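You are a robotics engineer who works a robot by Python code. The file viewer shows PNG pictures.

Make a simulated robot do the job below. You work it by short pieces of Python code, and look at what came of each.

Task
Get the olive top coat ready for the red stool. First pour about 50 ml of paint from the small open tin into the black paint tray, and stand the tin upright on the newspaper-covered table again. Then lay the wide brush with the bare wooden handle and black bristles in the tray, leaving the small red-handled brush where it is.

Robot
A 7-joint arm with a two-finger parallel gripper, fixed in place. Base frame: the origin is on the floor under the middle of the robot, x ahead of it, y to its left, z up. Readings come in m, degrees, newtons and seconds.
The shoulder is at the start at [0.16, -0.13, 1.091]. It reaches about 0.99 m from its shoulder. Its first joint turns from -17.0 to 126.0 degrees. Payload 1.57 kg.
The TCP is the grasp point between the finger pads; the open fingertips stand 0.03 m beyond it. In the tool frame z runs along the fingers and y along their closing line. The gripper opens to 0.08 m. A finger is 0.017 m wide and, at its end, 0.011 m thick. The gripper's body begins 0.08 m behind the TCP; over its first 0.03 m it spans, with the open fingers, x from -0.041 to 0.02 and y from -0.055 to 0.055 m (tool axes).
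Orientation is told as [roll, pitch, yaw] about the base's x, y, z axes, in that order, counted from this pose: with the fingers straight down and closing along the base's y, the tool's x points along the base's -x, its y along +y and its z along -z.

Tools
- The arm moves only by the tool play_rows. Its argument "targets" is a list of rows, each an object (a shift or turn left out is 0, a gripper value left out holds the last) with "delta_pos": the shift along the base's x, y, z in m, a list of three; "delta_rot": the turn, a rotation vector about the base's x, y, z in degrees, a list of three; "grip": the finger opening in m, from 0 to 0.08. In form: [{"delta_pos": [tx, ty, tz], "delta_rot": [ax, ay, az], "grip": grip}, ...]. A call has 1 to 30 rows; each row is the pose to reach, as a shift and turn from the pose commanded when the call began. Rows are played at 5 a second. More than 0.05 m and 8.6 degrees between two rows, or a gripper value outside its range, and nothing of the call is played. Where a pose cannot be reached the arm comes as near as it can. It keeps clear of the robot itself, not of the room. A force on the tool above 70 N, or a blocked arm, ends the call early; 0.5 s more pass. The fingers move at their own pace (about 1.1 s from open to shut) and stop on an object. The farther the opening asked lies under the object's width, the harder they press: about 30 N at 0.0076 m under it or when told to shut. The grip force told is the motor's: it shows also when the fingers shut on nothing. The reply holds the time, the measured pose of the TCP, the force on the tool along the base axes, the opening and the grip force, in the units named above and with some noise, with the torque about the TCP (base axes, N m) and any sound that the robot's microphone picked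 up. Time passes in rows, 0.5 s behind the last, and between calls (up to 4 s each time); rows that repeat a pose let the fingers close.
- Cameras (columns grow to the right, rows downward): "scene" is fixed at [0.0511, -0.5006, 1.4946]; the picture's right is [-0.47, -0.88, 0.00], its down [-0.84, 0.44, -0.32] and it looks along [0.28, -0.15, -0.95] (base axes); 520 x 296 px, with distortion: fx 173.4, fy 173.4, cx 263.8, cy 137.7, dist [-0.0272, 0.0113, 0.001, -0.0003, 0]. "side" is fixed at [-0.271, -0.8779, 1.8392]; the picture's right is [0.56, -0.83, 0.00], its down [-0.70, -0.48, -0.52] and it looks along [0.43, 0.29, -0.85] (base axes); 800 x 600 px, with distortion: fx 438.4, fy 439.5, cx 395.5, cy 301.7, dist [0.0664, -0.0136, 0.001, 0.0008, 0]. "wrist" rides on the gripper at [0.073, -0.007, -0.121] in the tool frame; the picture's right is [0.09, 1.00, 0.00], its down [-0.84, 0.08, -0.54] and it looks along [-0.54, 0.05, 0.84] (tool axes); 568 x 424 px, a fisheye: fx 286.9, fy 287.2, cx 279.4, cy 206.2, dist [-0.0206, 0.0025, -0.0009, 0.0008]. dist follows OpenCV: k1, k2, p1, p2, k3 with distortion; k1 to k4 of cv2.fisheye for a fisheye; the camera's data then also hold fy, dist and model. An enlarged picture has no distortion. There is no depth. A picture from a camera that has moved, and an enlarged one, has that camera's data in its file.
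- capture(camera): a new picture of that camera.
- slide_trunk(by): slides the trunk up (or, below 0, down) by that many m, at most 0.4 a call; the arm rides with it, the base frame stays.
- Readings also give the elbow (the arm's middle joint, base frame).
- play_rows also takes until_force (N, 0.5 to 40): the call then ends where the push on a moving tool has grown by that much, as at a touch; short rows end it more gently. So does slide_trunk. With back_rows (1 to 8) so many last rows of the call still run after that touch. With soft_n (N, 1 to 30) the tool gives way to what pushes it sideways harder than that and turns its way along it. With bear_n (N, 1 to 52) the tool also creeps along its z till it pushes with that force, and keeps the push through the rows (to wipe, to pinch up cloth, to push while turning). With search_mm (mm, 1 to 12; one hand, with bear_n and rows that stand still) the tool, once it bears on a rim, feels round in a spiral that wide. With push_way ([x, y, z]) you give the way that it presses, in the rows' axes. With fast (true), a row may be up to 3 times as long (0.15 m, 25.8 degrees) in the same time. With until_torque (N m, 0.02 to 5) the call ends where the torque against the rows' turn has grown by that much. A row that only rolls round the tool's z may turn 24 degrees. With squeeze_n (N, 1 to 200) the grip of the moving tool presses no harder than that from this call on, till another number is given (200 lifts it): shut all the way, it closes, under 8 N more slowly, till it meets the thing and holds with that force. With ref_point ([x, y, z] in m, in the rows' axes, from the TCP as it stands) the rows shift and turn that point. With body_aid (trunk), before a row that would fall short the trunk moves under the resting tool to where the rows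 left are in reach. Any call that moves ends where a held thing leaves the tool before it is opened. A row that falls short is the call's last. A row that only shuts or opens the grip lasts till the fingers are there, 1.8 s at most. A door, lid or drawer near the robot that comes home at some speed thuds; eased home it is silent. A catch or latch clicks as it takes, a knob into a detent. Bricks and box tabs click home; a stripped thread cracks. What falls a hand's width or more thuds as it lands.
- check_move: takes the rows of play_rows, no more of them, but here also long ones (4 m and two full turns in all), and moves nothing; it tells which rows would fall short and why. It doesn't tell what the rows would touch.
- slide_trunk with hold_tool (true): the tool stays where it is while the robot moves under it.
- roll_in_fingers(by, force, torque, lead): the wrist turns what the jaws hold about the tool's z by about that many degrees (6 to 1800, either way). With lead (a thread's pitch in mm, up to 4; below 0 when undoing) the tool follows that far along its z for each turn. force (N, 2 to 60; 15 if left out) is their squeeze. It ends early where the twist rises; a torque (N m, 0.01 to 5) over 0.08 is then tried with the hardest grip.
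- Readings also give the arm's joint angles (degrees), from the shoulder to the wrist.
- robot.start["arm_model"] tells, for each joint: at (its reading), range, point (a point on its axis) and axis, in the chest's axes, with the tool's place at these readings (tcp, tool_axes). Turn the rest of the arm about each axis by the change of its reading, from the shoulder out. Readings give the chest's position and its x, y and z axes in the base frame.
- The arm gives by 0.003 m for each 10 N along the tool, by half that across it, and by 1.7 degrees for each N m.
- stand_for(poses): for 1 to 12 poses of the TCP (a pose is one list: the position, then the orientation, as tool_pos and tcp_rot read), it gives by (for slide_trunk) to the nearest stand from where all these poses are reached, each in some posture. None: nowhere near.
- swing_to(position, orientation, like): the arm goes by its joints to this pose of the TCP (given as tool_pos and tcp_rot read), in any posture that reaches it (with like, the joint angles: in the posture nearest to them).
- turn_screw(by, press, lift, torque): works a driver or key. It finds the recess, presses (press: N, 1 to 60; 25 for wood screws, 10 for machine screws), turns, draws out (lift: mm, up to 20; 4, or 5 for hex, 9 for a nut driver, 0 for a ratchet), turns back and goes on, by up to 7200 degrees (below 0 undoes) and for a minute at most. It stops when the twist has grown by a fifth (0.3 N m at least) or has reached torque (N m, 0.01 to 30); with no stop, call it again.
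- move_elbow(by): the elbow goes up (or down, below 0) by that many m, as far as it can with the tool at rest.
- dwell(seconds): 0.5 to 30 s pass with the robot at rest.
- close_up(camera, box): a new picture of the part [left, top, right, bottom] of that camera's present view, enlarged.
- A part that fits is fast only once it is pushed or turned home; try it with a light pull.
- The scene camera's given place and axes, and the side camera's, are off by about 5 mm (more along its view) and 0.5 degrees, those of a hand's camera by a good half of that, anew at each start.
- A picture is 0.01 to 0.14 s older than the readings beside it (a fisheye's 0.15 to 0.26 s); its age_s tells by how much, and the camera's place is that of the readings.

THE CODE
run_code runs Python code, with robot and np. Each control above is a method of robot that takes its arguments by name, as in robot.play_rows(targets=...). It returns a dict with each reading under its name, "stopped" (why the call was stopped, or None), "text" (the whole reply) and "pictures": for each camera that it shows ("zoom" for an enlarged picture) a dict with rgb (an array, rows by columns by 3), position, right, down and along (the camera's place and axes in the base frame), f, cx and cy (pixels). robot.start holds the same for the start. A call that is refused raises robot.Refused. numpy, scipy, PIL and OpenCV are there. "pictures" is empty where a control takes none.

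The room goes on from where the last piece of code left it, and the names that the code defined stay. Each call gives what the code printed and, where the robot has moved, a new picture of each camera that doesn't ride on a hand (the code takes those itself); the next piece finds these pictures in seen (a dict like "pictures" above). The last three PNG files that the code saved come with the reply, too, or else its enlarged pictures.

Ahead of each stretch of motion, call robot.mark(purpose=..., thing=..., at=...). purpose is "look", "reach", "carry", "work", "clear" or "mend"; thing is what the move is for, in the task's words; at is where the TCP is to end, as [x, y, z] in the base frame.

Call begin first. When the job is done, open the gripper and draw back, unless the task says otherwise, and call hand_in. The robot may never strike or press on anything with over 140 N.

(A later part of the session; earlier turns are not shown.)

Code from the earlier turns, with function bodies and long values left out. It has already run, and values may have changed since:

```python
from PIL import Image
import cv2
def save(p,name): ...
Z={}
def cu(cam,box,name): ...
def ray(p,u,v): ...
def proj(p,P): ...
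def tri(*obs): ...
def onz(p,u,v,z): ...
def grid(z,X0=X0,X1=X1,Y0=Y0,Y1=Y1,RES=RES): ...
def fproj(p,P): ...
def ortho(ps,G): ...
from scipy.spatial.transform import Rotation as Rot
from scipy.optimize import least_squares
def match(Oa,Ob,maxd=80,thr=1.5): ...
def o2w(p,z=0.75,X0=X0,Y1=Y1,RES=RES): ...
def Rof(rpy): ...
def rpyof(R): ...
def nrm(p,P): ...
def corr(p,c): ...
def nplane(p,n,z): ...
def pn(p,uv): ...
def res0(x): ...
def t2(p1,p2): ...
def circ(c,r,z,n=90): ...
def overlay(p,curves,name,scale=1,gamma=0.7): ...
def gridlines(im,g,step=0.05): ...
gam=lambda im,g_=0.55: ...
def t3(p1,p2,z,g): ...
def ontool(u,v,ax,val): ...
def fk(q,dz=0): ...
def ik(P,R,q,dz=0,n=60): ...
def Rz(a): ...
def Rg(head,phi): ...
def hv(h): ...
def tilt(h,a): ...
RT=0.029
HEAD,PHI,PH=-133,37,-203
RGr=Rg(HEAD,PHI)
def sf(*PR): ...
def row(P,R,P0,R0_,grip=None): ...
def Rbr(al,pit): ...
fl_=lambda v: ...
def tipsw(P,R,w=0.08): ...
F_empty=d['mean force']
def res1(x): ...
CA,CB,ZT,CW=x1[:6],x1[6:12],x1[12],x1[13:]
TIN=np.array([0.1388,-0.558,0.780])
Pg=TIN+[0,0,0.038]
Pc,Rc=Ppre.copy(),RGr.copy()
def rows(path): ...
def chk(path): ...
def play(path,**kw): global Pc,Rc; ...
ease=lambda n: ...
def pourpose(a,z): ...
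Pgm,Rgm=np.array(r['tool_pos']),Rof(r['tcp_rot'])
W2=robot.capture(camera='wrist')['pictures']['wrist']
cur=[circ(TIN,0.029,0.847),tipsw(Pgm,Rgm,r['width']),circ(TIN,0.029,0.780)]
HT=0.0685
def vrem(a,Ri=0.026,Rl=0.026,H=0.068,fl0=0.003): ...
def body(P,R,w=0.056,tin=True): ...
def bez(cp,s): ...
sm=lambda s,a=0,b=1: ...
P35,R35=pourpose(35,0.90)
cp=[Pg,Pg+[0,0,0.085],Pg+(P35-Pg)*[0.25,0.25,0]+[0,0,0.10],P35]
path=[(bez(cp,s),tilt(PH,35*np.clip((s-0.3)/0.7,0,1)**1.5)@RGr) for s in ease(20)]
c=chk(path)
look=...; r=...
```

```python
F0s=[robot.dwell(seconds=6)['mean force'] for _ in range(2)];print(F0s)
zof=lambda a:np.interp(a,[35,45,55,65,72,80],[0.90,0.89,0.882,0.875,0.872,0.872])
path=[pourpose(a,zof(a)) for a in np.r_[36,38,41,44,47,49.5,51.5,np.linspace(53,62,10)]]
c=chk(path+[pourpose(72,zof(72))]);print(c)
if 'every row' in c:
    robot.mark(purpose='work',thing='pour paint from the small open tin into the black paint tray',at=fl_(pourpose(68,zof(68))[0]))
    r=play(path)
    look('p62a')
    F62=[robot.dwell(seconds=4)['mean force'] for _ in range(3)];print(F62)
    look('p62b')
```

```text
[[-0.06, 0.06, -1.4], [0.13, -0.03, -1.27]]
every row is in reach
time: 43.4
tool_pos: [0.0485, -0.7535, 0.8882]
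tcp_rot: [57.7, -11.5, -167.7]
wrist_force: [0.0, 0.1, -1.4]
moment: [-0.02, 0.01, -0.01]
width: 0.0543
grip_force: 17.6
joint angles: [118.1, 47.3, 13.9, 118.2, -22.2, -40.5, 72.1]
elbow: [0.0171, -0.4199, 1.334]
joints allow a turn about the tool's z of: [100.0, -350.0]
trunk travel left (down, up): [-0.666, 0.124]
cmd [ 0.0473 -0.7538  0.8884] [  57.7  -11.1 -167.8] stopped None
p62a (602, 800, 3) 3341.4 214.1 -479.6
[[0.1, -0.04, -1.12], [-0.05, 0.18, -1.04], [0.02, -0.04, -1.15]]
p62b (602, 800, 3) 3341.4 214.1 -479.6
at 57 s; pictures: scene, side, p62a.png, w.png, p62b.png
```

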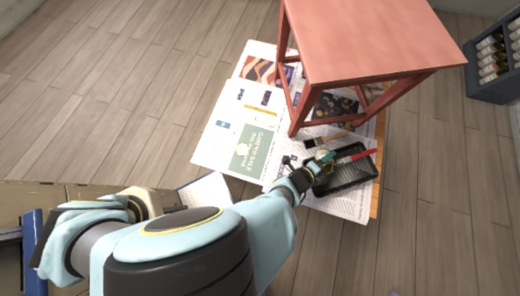

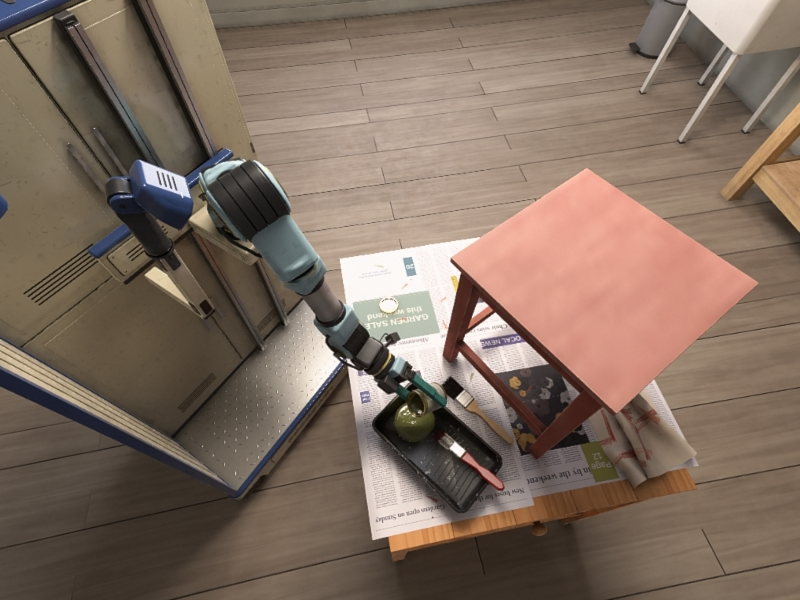

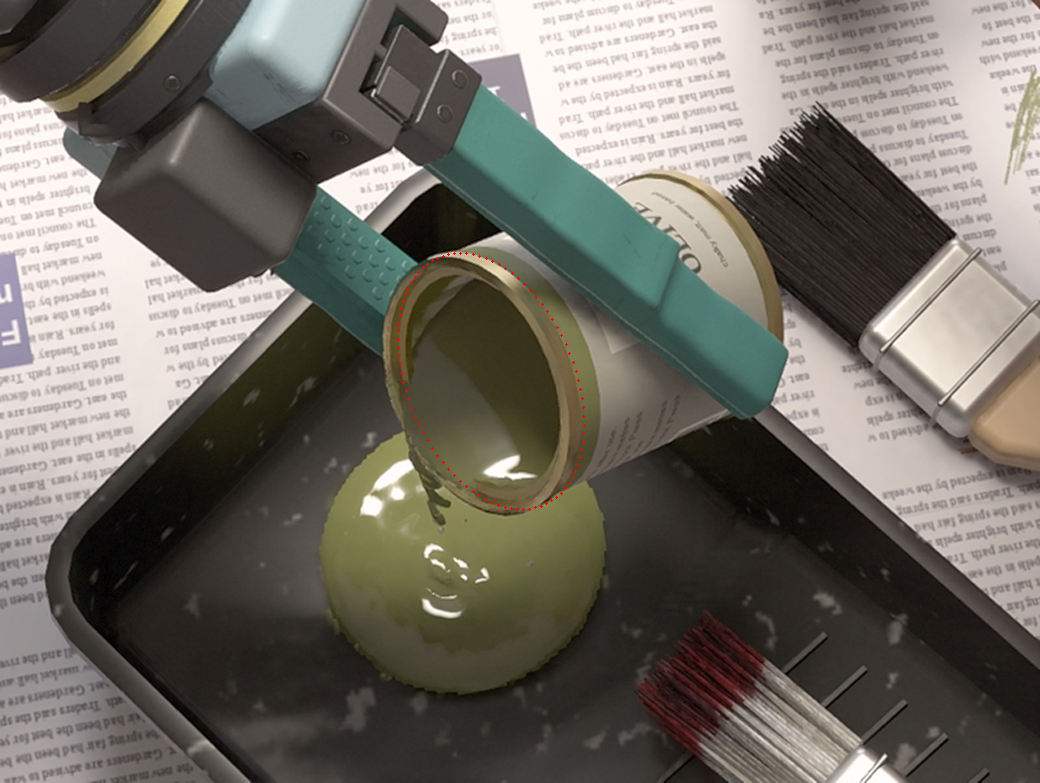

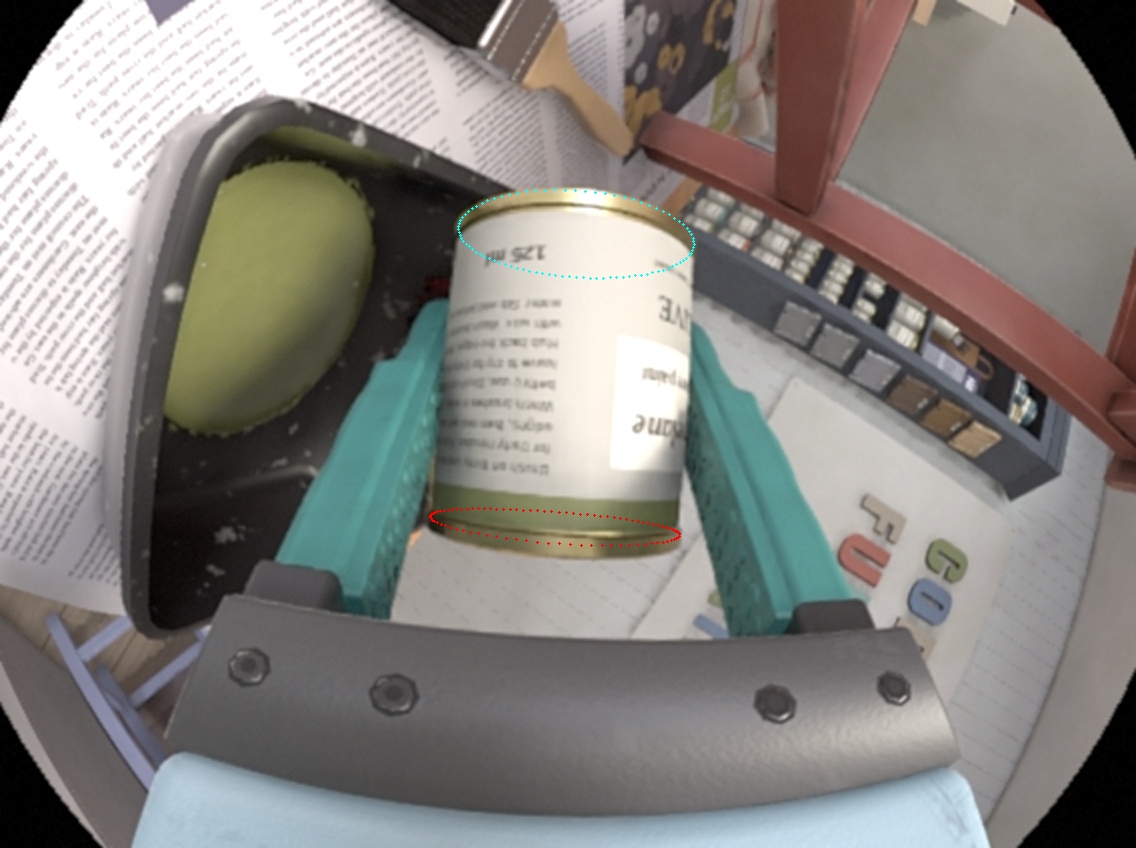

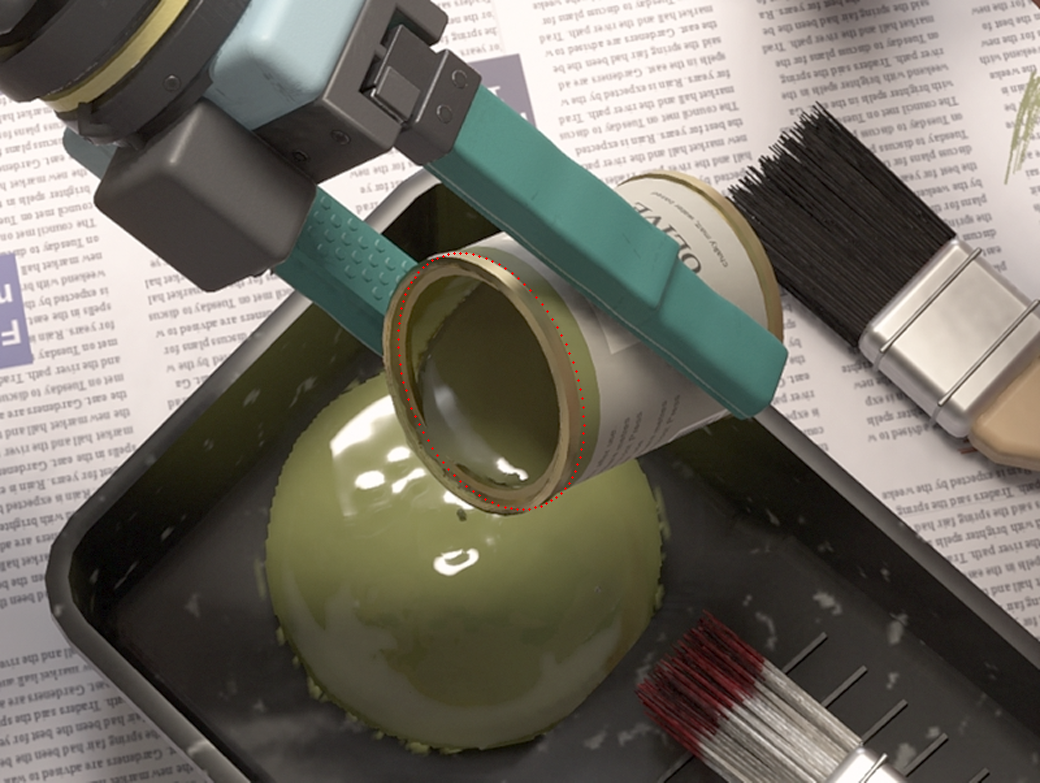

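```python
d=robot.dwell(seconds=12);print(d['mean force'],d['tool_pos'],d['tcp_rot']);F62.append(d['mean force'])
cu('side',[400,380,446,420],'m62')
im=cv2.resize(gam(Z['m62']['rgb'],0.6),None,fx=1.5,fy=1.5,interpolation=cv2.INTER_CUBIC);Image.fromarray(im).save('m62.png')
cu('scene',[305,145,345,175],'n62')
im=cv2.resize(gam(Z['n62']['rgb'],0.6),None,fx=2,fy=2,interpolation=cv2.INTER_CUBIC);Image.fromarray(im).save('n62.png')
```

```text
[0.0, 0.0, -0.96] [0.0482, -0.7535, 0.8883] [57.6, -11.5, -167.7]
m62 (602, 800, 3) 6676.0 -17.5 -1185.4
n62 (295, 520, 3) 1693.9 -341.0 -71.4
at 74 s; pictures: scene, side, m62.png, n62.png
```

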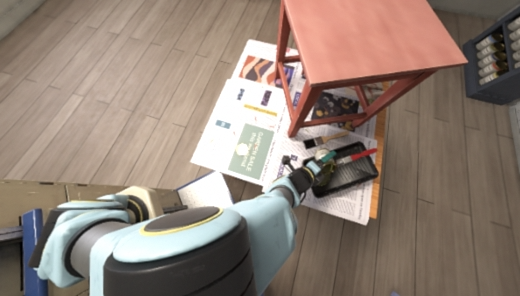

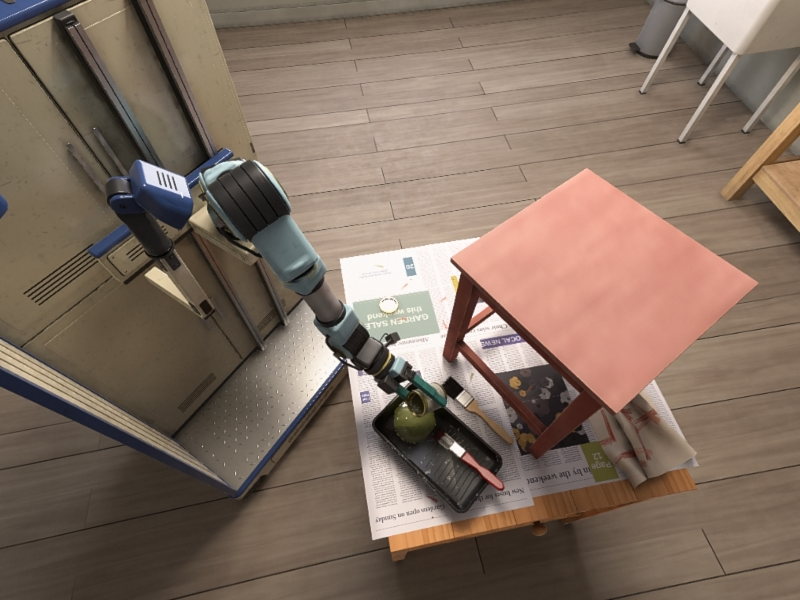

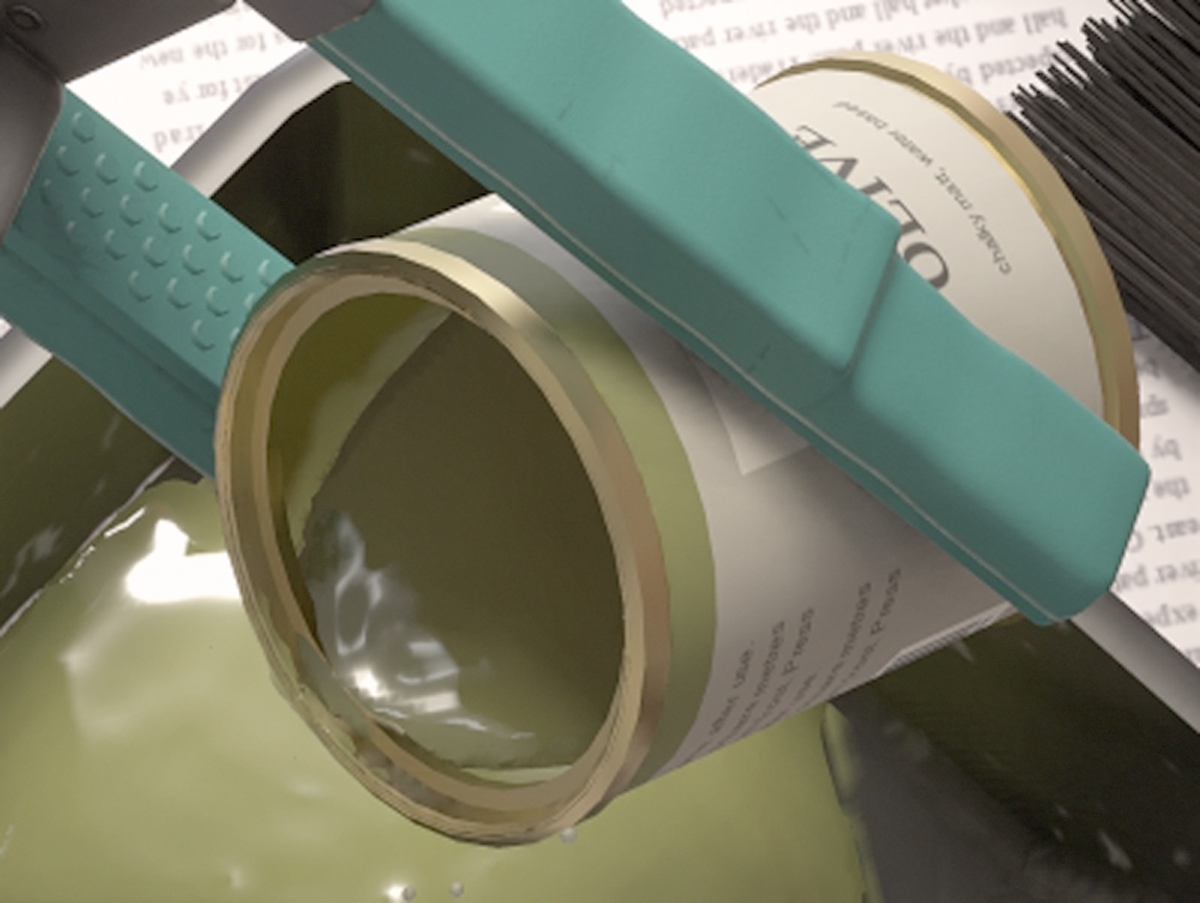

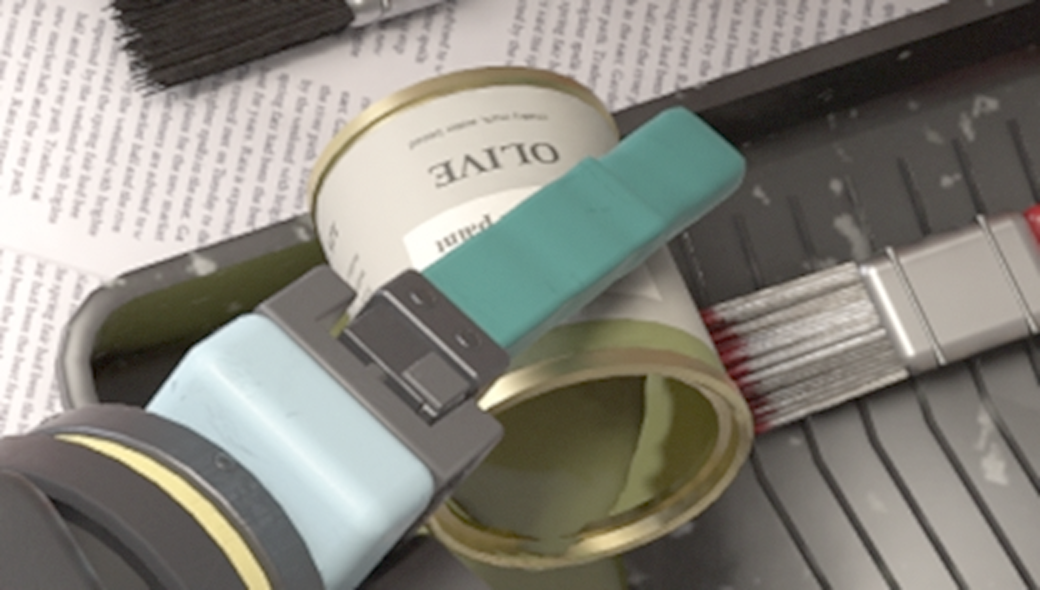

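```python
def cdist(p,C,uv,sc):
    q=(fproj(p,C)+.5)*sc-.5;uv=np.array(uv,float);a=q;b=np.roll(q,-1,0);ab=b-a
    t=np.clip(((uv[:,None]-a)*ab).sum(-1)/(ab*ab).sum(-1),0,1);dv=uv[:,None]-(a+t[...,None]*ab);dd=np.linalg.norm(dv,axis=-1);i=dd.argmin(1);k=np.arange(len(uv))
    return dd[k,i]*np.sign(ab[i,0]*dv[k,i,1]-ab[i,1]*dv[k,i,0])
A=corr(Z['t1'],CA);B=corr(Z['t2'],CB);Ma=corr(Z['m62'],CA);Mb=corr(Z['n62'],CB)
Rt0=Rof([57.65,-11.5,-167.7])@Rgm.T;print('tilt',np.degrees(np.arccos(Rt0[2,2])))
def curves(x):
    cx,cy,H,Ro,Rr,dr,Ri,h0=x[:8];c2=x[8:11];Rt=Rot.from_rotvec([x[11],x[12],x[13]]).as_matrix()@Rt0;zl=x[14]
    up=lambda r,z:circ([cx,cy],r,ZT+z,360);tl=lambda r,z:c2+circ([0,0],r,z,360)@Rt.T
    L=tl(Ri,0);L=L+((zl-L[:,2])/Rt[2,2])[:,None]*Rt[:,2]
    return [(A,up(Ro,H-0.001),[(600,95),(450,140),(345,255),(317,350),(750,138),(850,250),(870,350)],1.5),
     (A,up(Rr,H-dr),[(600,149),(480,182),(390,270),(363,360),(720,185),(800,270),(820,355)],1.5),
     (A,up(Ro,0.0005),[(610,868),(450,818),(360,700),(770,815),(860,690)],1.5),
     (A,up(Ri,h0),[(600,246),(500,267),(420,325),(700,262),(790,322)],1.5),
     (B,up(Ro,H-0.001),[(655,74),(377,350),(940,360),(460,155),(855,155)],2.5),
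     (B,up(Rr,H-dr),[(660,128),(425,360),(893,365),(660,595)],2.5),
     (B,up(Ri,h0),[(660,152),(560,172),(770,182)],2.5),
     (Ma,tl(Rr,H-dr),[(400,293),(340,305),(290,360),(268,430),(272,520),(300,610),(400,740),(470,780),(530,785)],1.5),
     (Ma,tl(Ro,H-0.001),[(320,252),(250,320),(216,430),(230,560),(290,700),(400,815),(500,847),(580,825)],1.5),
     (Ma,tl(Ro,0.0005),[(850,50),(950,75),(1040,150),(1110,270),(1140,400)],1.5),
     (Ma,L,[(455,318),(400,370),(350,432),(318,492),(560,765),(490,767),(440,757)],1.5),
     (Mb,tl(Ro,0.0005),[(500,66),(400,90),(325,160),(590,88)],2),
     (Mb,tl(Ro,H-0.001),[(752,440),(700,515),(620,555),(530,569),(460,555)],2),
     (Mb,L,[(647,380),(645,420),(635,465),(610,510)],2)],Rt
def res2(x): return np.concatenate([cdist(*c)/3 for c in curves(x)[0]]+[x[11:14]/0.01,[(x[7]-0.0413)/0.001]])
x0=np.r_[0.139,-0.558,0.069,0.0293,0.0245,0.002,0.026,0.041,Pc+Rt0@[0,0,-0.038],0,0,0,0.88]
s2=least_squares(res2,x0,x_scale=0.001,loss='soft_l1');X2=s2.x;print(X2,np.sqrt(np.diag(np.linalg.inv(s2.jac.T@s2.jac))),s2.cost)
def vol_t(c2,Rt,zl,Ri,fl0=0.003):
    a=np.arccos(Rt[2,2]);xs=np.linspace(-Ri,Ri,801);h=np.clip((zl-c2[2]+xs*np.sin(a))/np.cos(a)-fl0,0,0.066)
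    return np.sum(2*np.sqrt(np.maximum(Ri**2-xs**2,0))*h)*(xs[1]-xs[0])*1e6,np.degrees(a),(zl-c2[2]+Ri*np.sin(a))/np.cos(a)
cs,Rt=curves(X2);Ri=X2[6];V0=np.pi*Ri**2*(X2[7]-0.003)*1e6;v,a,Heff=vol_t(X2[8:11],Rt,X2[14],Ri);print(V0,v,V0-v,a,Heff)
print([(62+da,round(V0-vrem(a+da,Ri,Ri,Heff),1)) for da in range(0,14)])
overlay(Ma,[c[1][::4] for c in cs[7:11]],'a.png',1.5,0.6)
```

```text
tilt 61.93824085153871
[ 0.138  -0.5583  0.0714  0.0291  0.0241  0.0036  0.0265  0.0415  0.076
 -0.7661  0.8714  0.0003  0.0061 -0.0035  0.8813] [0.0001 0.0001 0.0004 0.0001 0.0001 0.0003 0.0002 0.0007 0.0003 0.0003
 0.0007 0.0093 0.0082 0.0073 0.0005] 17.525471836257545
85.05531395749388 46.95701506669312 38.09829889080076 61.61228981146227 0.06973488930044731
[(62, np.float64(38.1)), (63, np.float64(40.6)), (64, np.float64(43.0)), (65, np.float64(45.4)), (66, np.float64(47.7)), (67, np.float64(50.0)), (68, np.float64(52.2)), (69, np.float64(54.4)), (70, np.float64(56.5)), (71, np.float64(58.6)), (72, np.float64(60.6)), (73, np.float64(62.5)), (74, np.float64(64.4)), (75, np.float64(66.2))]
at 74 s; pictures: a.png
```

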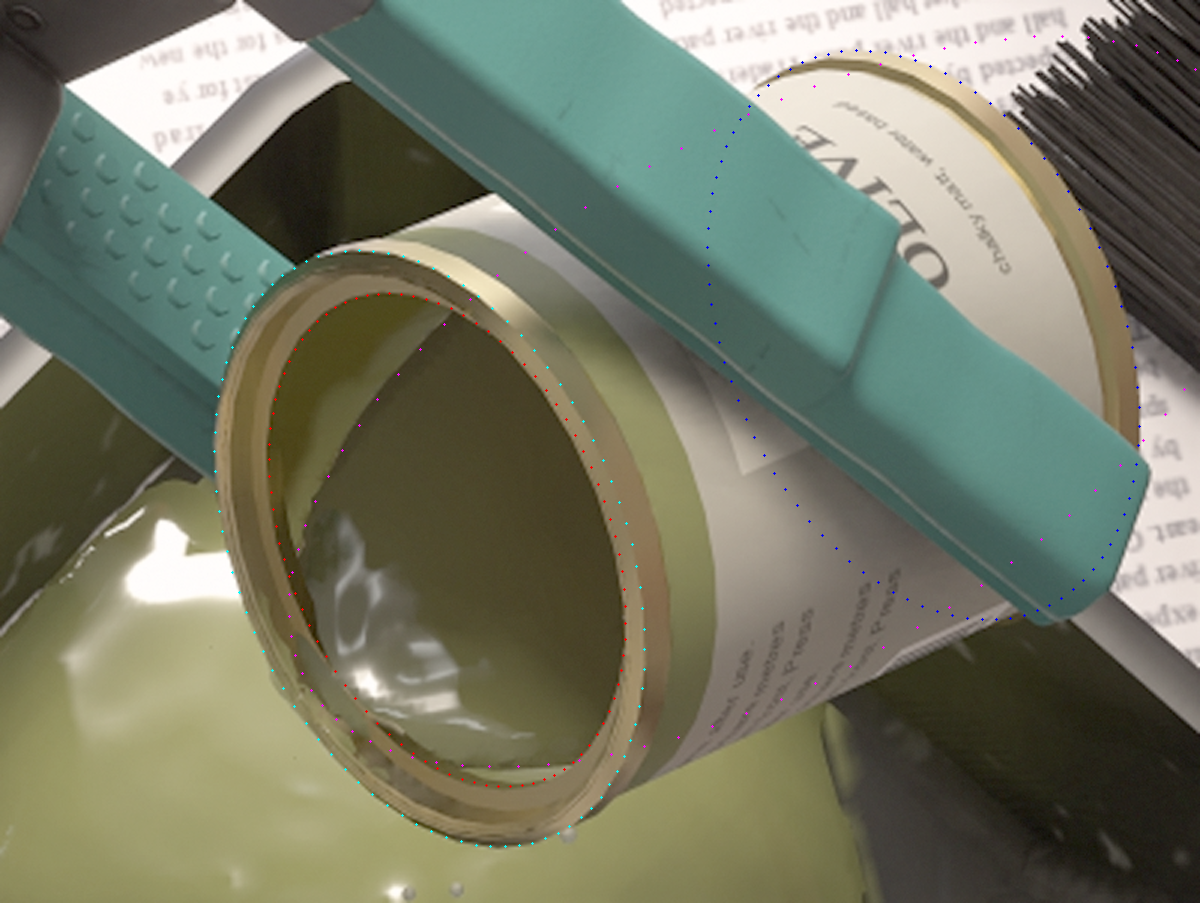

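```python
path=[pourpose(a,zof(a)) for a in 62+6.7*ease(6)]
robot.mark(purpose='work',thing='pour paint from the small open tin into the black paint tray',at=fl_(path[-1][0]))
r=play(path)
F69=[robot.dwell(seconds=s) for s in (4,10)];print([(d['mean force'],d['tcp_rot']) for d in F69])
R69=Rof(F69[-1]['tcp_rot'])@Rgm.T;print('tilt',np.degrees(np.arccos(R69[2,2])))
look('p69')
cu('side',[400,380,446,420],'m69')
im=cv2.resize(gam(Z['m69']['rgb'],0.6),None,fx=1.5,fy=1.5,interpolation=cv2.INTER_CUBIC);Image.fromarray(im).save('m69.png')
```

```text
time: 76.0
tool_pos: [0.0453, -0.7537, 0.8889]
tcp_rot: [61.7, -5.9, -168.2]
wrist_force: [-0.4, 0.2, -1.1]
moment: [-0.01, -0.01, 0.01]
width: 0.0543
grip_force: 17.4
joint angles: [114.3, 47.9, 6.7, 118.0, -30.9, -47.0, 86.6]
elbow: [0.0309, -0.4266, 1.3333]
joints allow a turn about the tool's z of: [90.0, -340.0]
trunk travel left (down, up): [-0.666, 0.124]
cmd [ 0.0459 -0.7532  0.8894] [  61.6   -5.6 -168.4] stopped None
[([-0.05, 0.1, -0.98], [61.6, -6.0, -168.3]), ([0.01, -0.03, -0.82], [61.6, -6.0, -168.3])]
tilt 68.68195393700586
p69 (602, 800, 3) 3341.4 214.1 -479.6
m69 (602, 800, 3) 6676.0 -17.5 -1185.4
at 91 s; pictures: scene, side, w.png, p69.png, m69.png
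```

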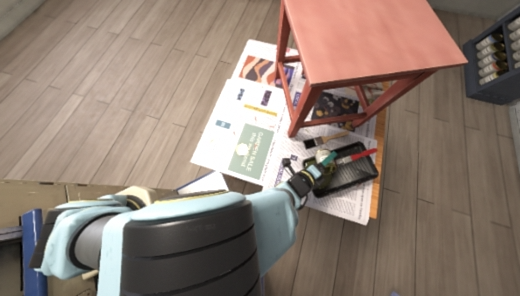

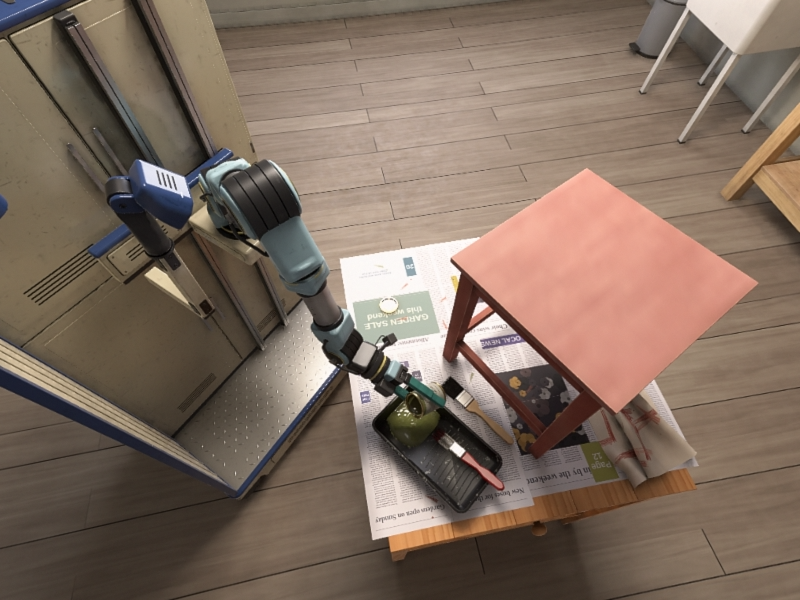

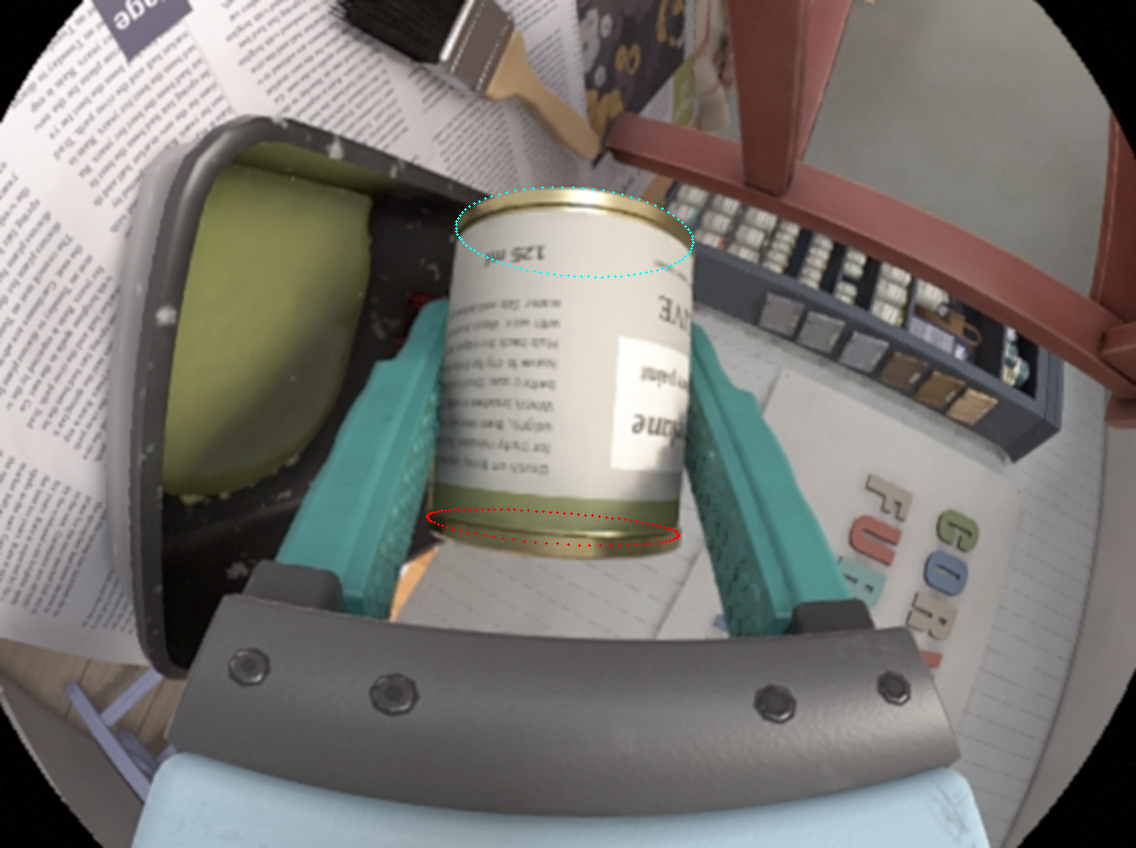

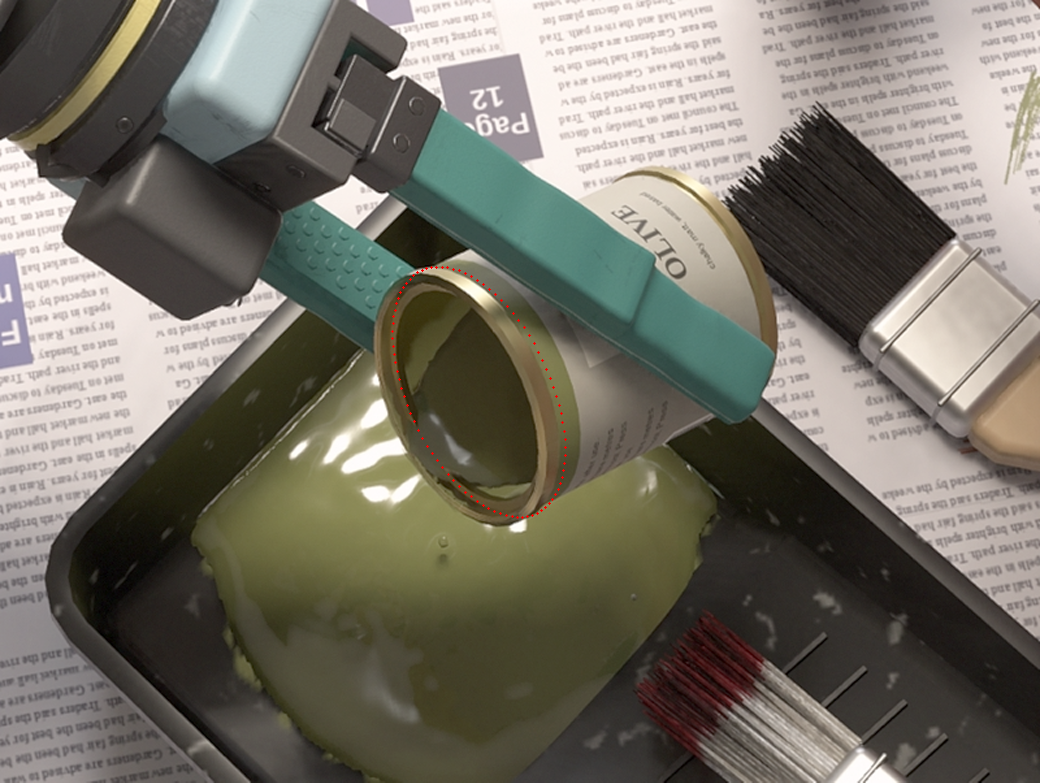

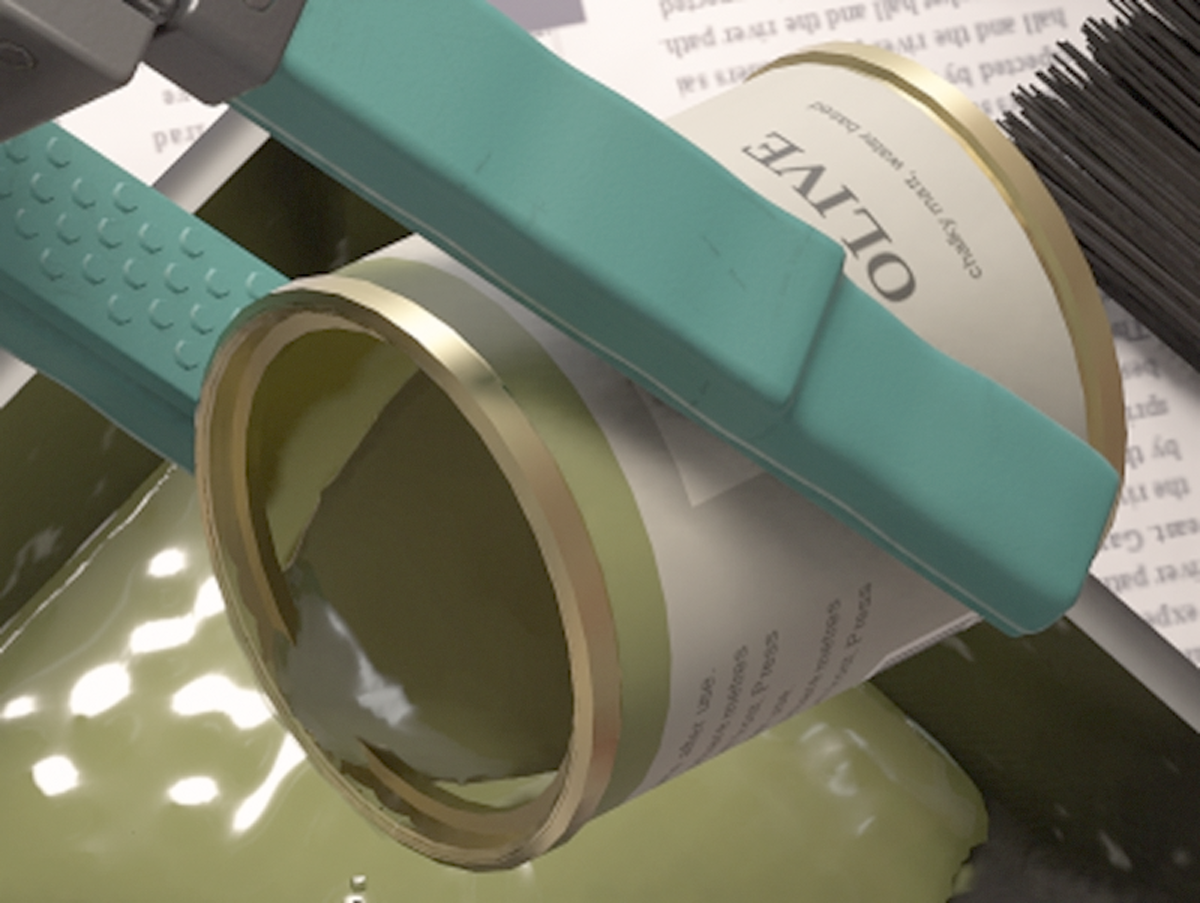

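```python
Mc=corr(Z['m69'],CA);H_,Ro_,Rr_,dr_,Ri_=X2[2:7];Rt2=Rot.from_rotvec(X2[11:14]).as_matrix()@R69
def cur3(x):
    c2=x[:3];tl=lambda r,z:c2+circ([0,0],r,z,360)@Rt2.T
    L=tl(Ri_,0);L=L+((x[3]-L[:,2])/Rt2[2,2])[:,None]*Rt2[:,2]
    return [(Mc,tl(Rr_,H_-dr_),[(335,330),(280,358),(250,425),(248,500),(270,590),(420,803),(490,822)],1.5),
            (Mc,tl(Ro_,H_-.001),[(235,318),(196,430),(215,570),(290,730),(400,842),(490,871)],1.5),
            (Mc,tl(Ro_,.0005),[(840,41),(940,75),(1040,175),(1105,300),(1126,420)],1.5),
            (Mc,L,[(420,372),(370,428),(325,490),(550,771),(480,781)],1.5)]
c20=np.array(F69[-1]['tool_pos'])+R69@Rt0.T@(X2[8:11]-[0.0483,-0.7535,0.8883])
s3=least_squares(lambda x:np.concatenate([cdist(*c)/3 for c in cur3(x)]+[(x[:3]-c20)/0.002]),np.r_[c20,0.88],x_scale=.001)
v,a,He=vol_t(s3.x[:3],Rt2,s3.x[3],Ri_);print(s3.cost,V0-v,a,He)
print(robot.dwell(seconds=6)['mean force'])
```

```text
15.4439072725597 50.53441584001126 68.3560130297018 0.07265382060446623
[-0.07, -0.12, -0.59]
at 101 s; pictures: scene, side
```

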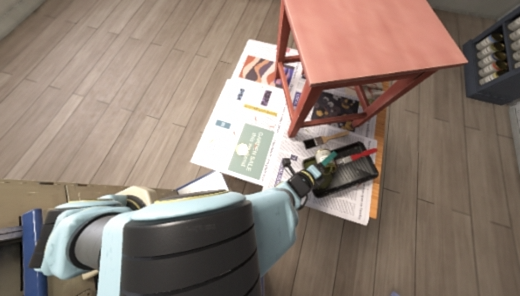

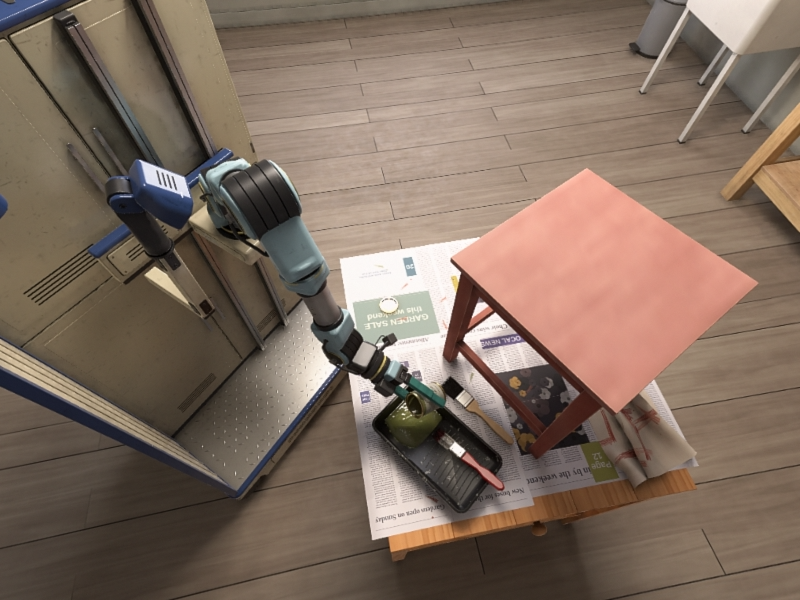

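```python
back=[pourpose(a,zof(a)) for a in (67,64,60,56,52,48,44.5,41.5,39,37,35.7,35)]
Pd=Pg+[0,0,0.005]
cp=[P35,Pg+(P35-Pg)*[0.25,0.25,0]+[0,0,0.10],Pg+[0,0,0.085],Pd]
carry=[(bez(cp,s),tilt(PH,35*np.clip((0.7-s)/0.7,0,1)**1.5)@RGr) for s in ease(18)]
c=chk(back+carry);print(c)
if 'every row' in c:
    robot.mark(purpose='work',thing='pour paint from the small open tin into the black paint tray',at=fl_(P35))
    r=play(back)
    if r['stopped'] is None:
        robot.mark(purpose='carry',thing='small open tin',at=fl_(Pg))
        r=play(carry)
    if r['stopped'] is None and np.linalg.norm(np.array(r['tool_pos'])-Pd)<0.004:
        r=play([(Pg+[0,0,z],RGr) for z in(0.003,0.001,0.0,-0.001)],until_force=3)
        print(robot.dwell(seconds=1.5)['mean force'])
    look('down',[345,305,415,365])
```

```text
every row is in reach
time: 108.2
tool_pos: [0.0474, -0.7532, 0.8925]
tcp_rot: [39.5, -32.4, -161.0]
wrist_force: [-0.1, -0.9, -1.4]
moment: [-0.03, 0.02, 0.0]
width: 0.0542
grip_force: 17.2
joint angles: [87.3, 43.8, -14.3, 116.8, -3.8, -28.9, 59.8]
elbow: [0.1645, -0.433, 1.3569]
joints allow a turn about the tool's z of: [160.0, -280.0]
trunk travel left (down, up): [-0.666, 0.124]
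cmd [ 0.048  -0.7541  0.8916] [  39.7  -32.4 -160.9] stopped None
time: 112.0
tool_pos: [0.1399, -0.5571, 0.8226]
tcp_rot: [0.1, -53.0, -133.2]
wrist_force: [0.3, 0.4, -0.7]
moment: [0.01, -0.01, -0.02]
width: 0.0542
grip_force: 17.7
joint angles: [36.3, 60.1, -36.3, 139.3, 41.8, -32.4, 40.8]
elbow: [0.4373, -0.3664, 1.2658]
joints allow a turn about the tool's z of: [190.0, -270.0]
trunk travel left (down, up): [-0.666, 0.124]
cmd [ 0.1388 -0.558   0.823 ] [   0.  -53. -133.] stopped None
time: 113.1
tool_pos: [0.1384, -0.5575, 0.8178]
tcp_rot: [0.1, -53.0, -133.2]
wrist_force: [0.6, 0.4, 0.3]
moment: [0.02, -0.02, 0.0]
width: 0.0542
grip_force: 17.0
joint angles: [36.8, 61.0, -35.8, 138.9, 41.7, -32.8, 41.3]
elbow: [0.443, -0.368, 1.2605]
joints allow a turn about the tool's z of: [190.0, -260.0]
trunk travel left (down, up): [-0.666, 0.124]
cmd [ 0.1388 -0.558   0.817 ] [   0.  -53. -133.] stopped None
[0.21, -0.04, 0.46]
down (602, 800, 3) 4418.5 556.2 -33.4
at 115 s; pictures: scene, side, w.png, down.png
```

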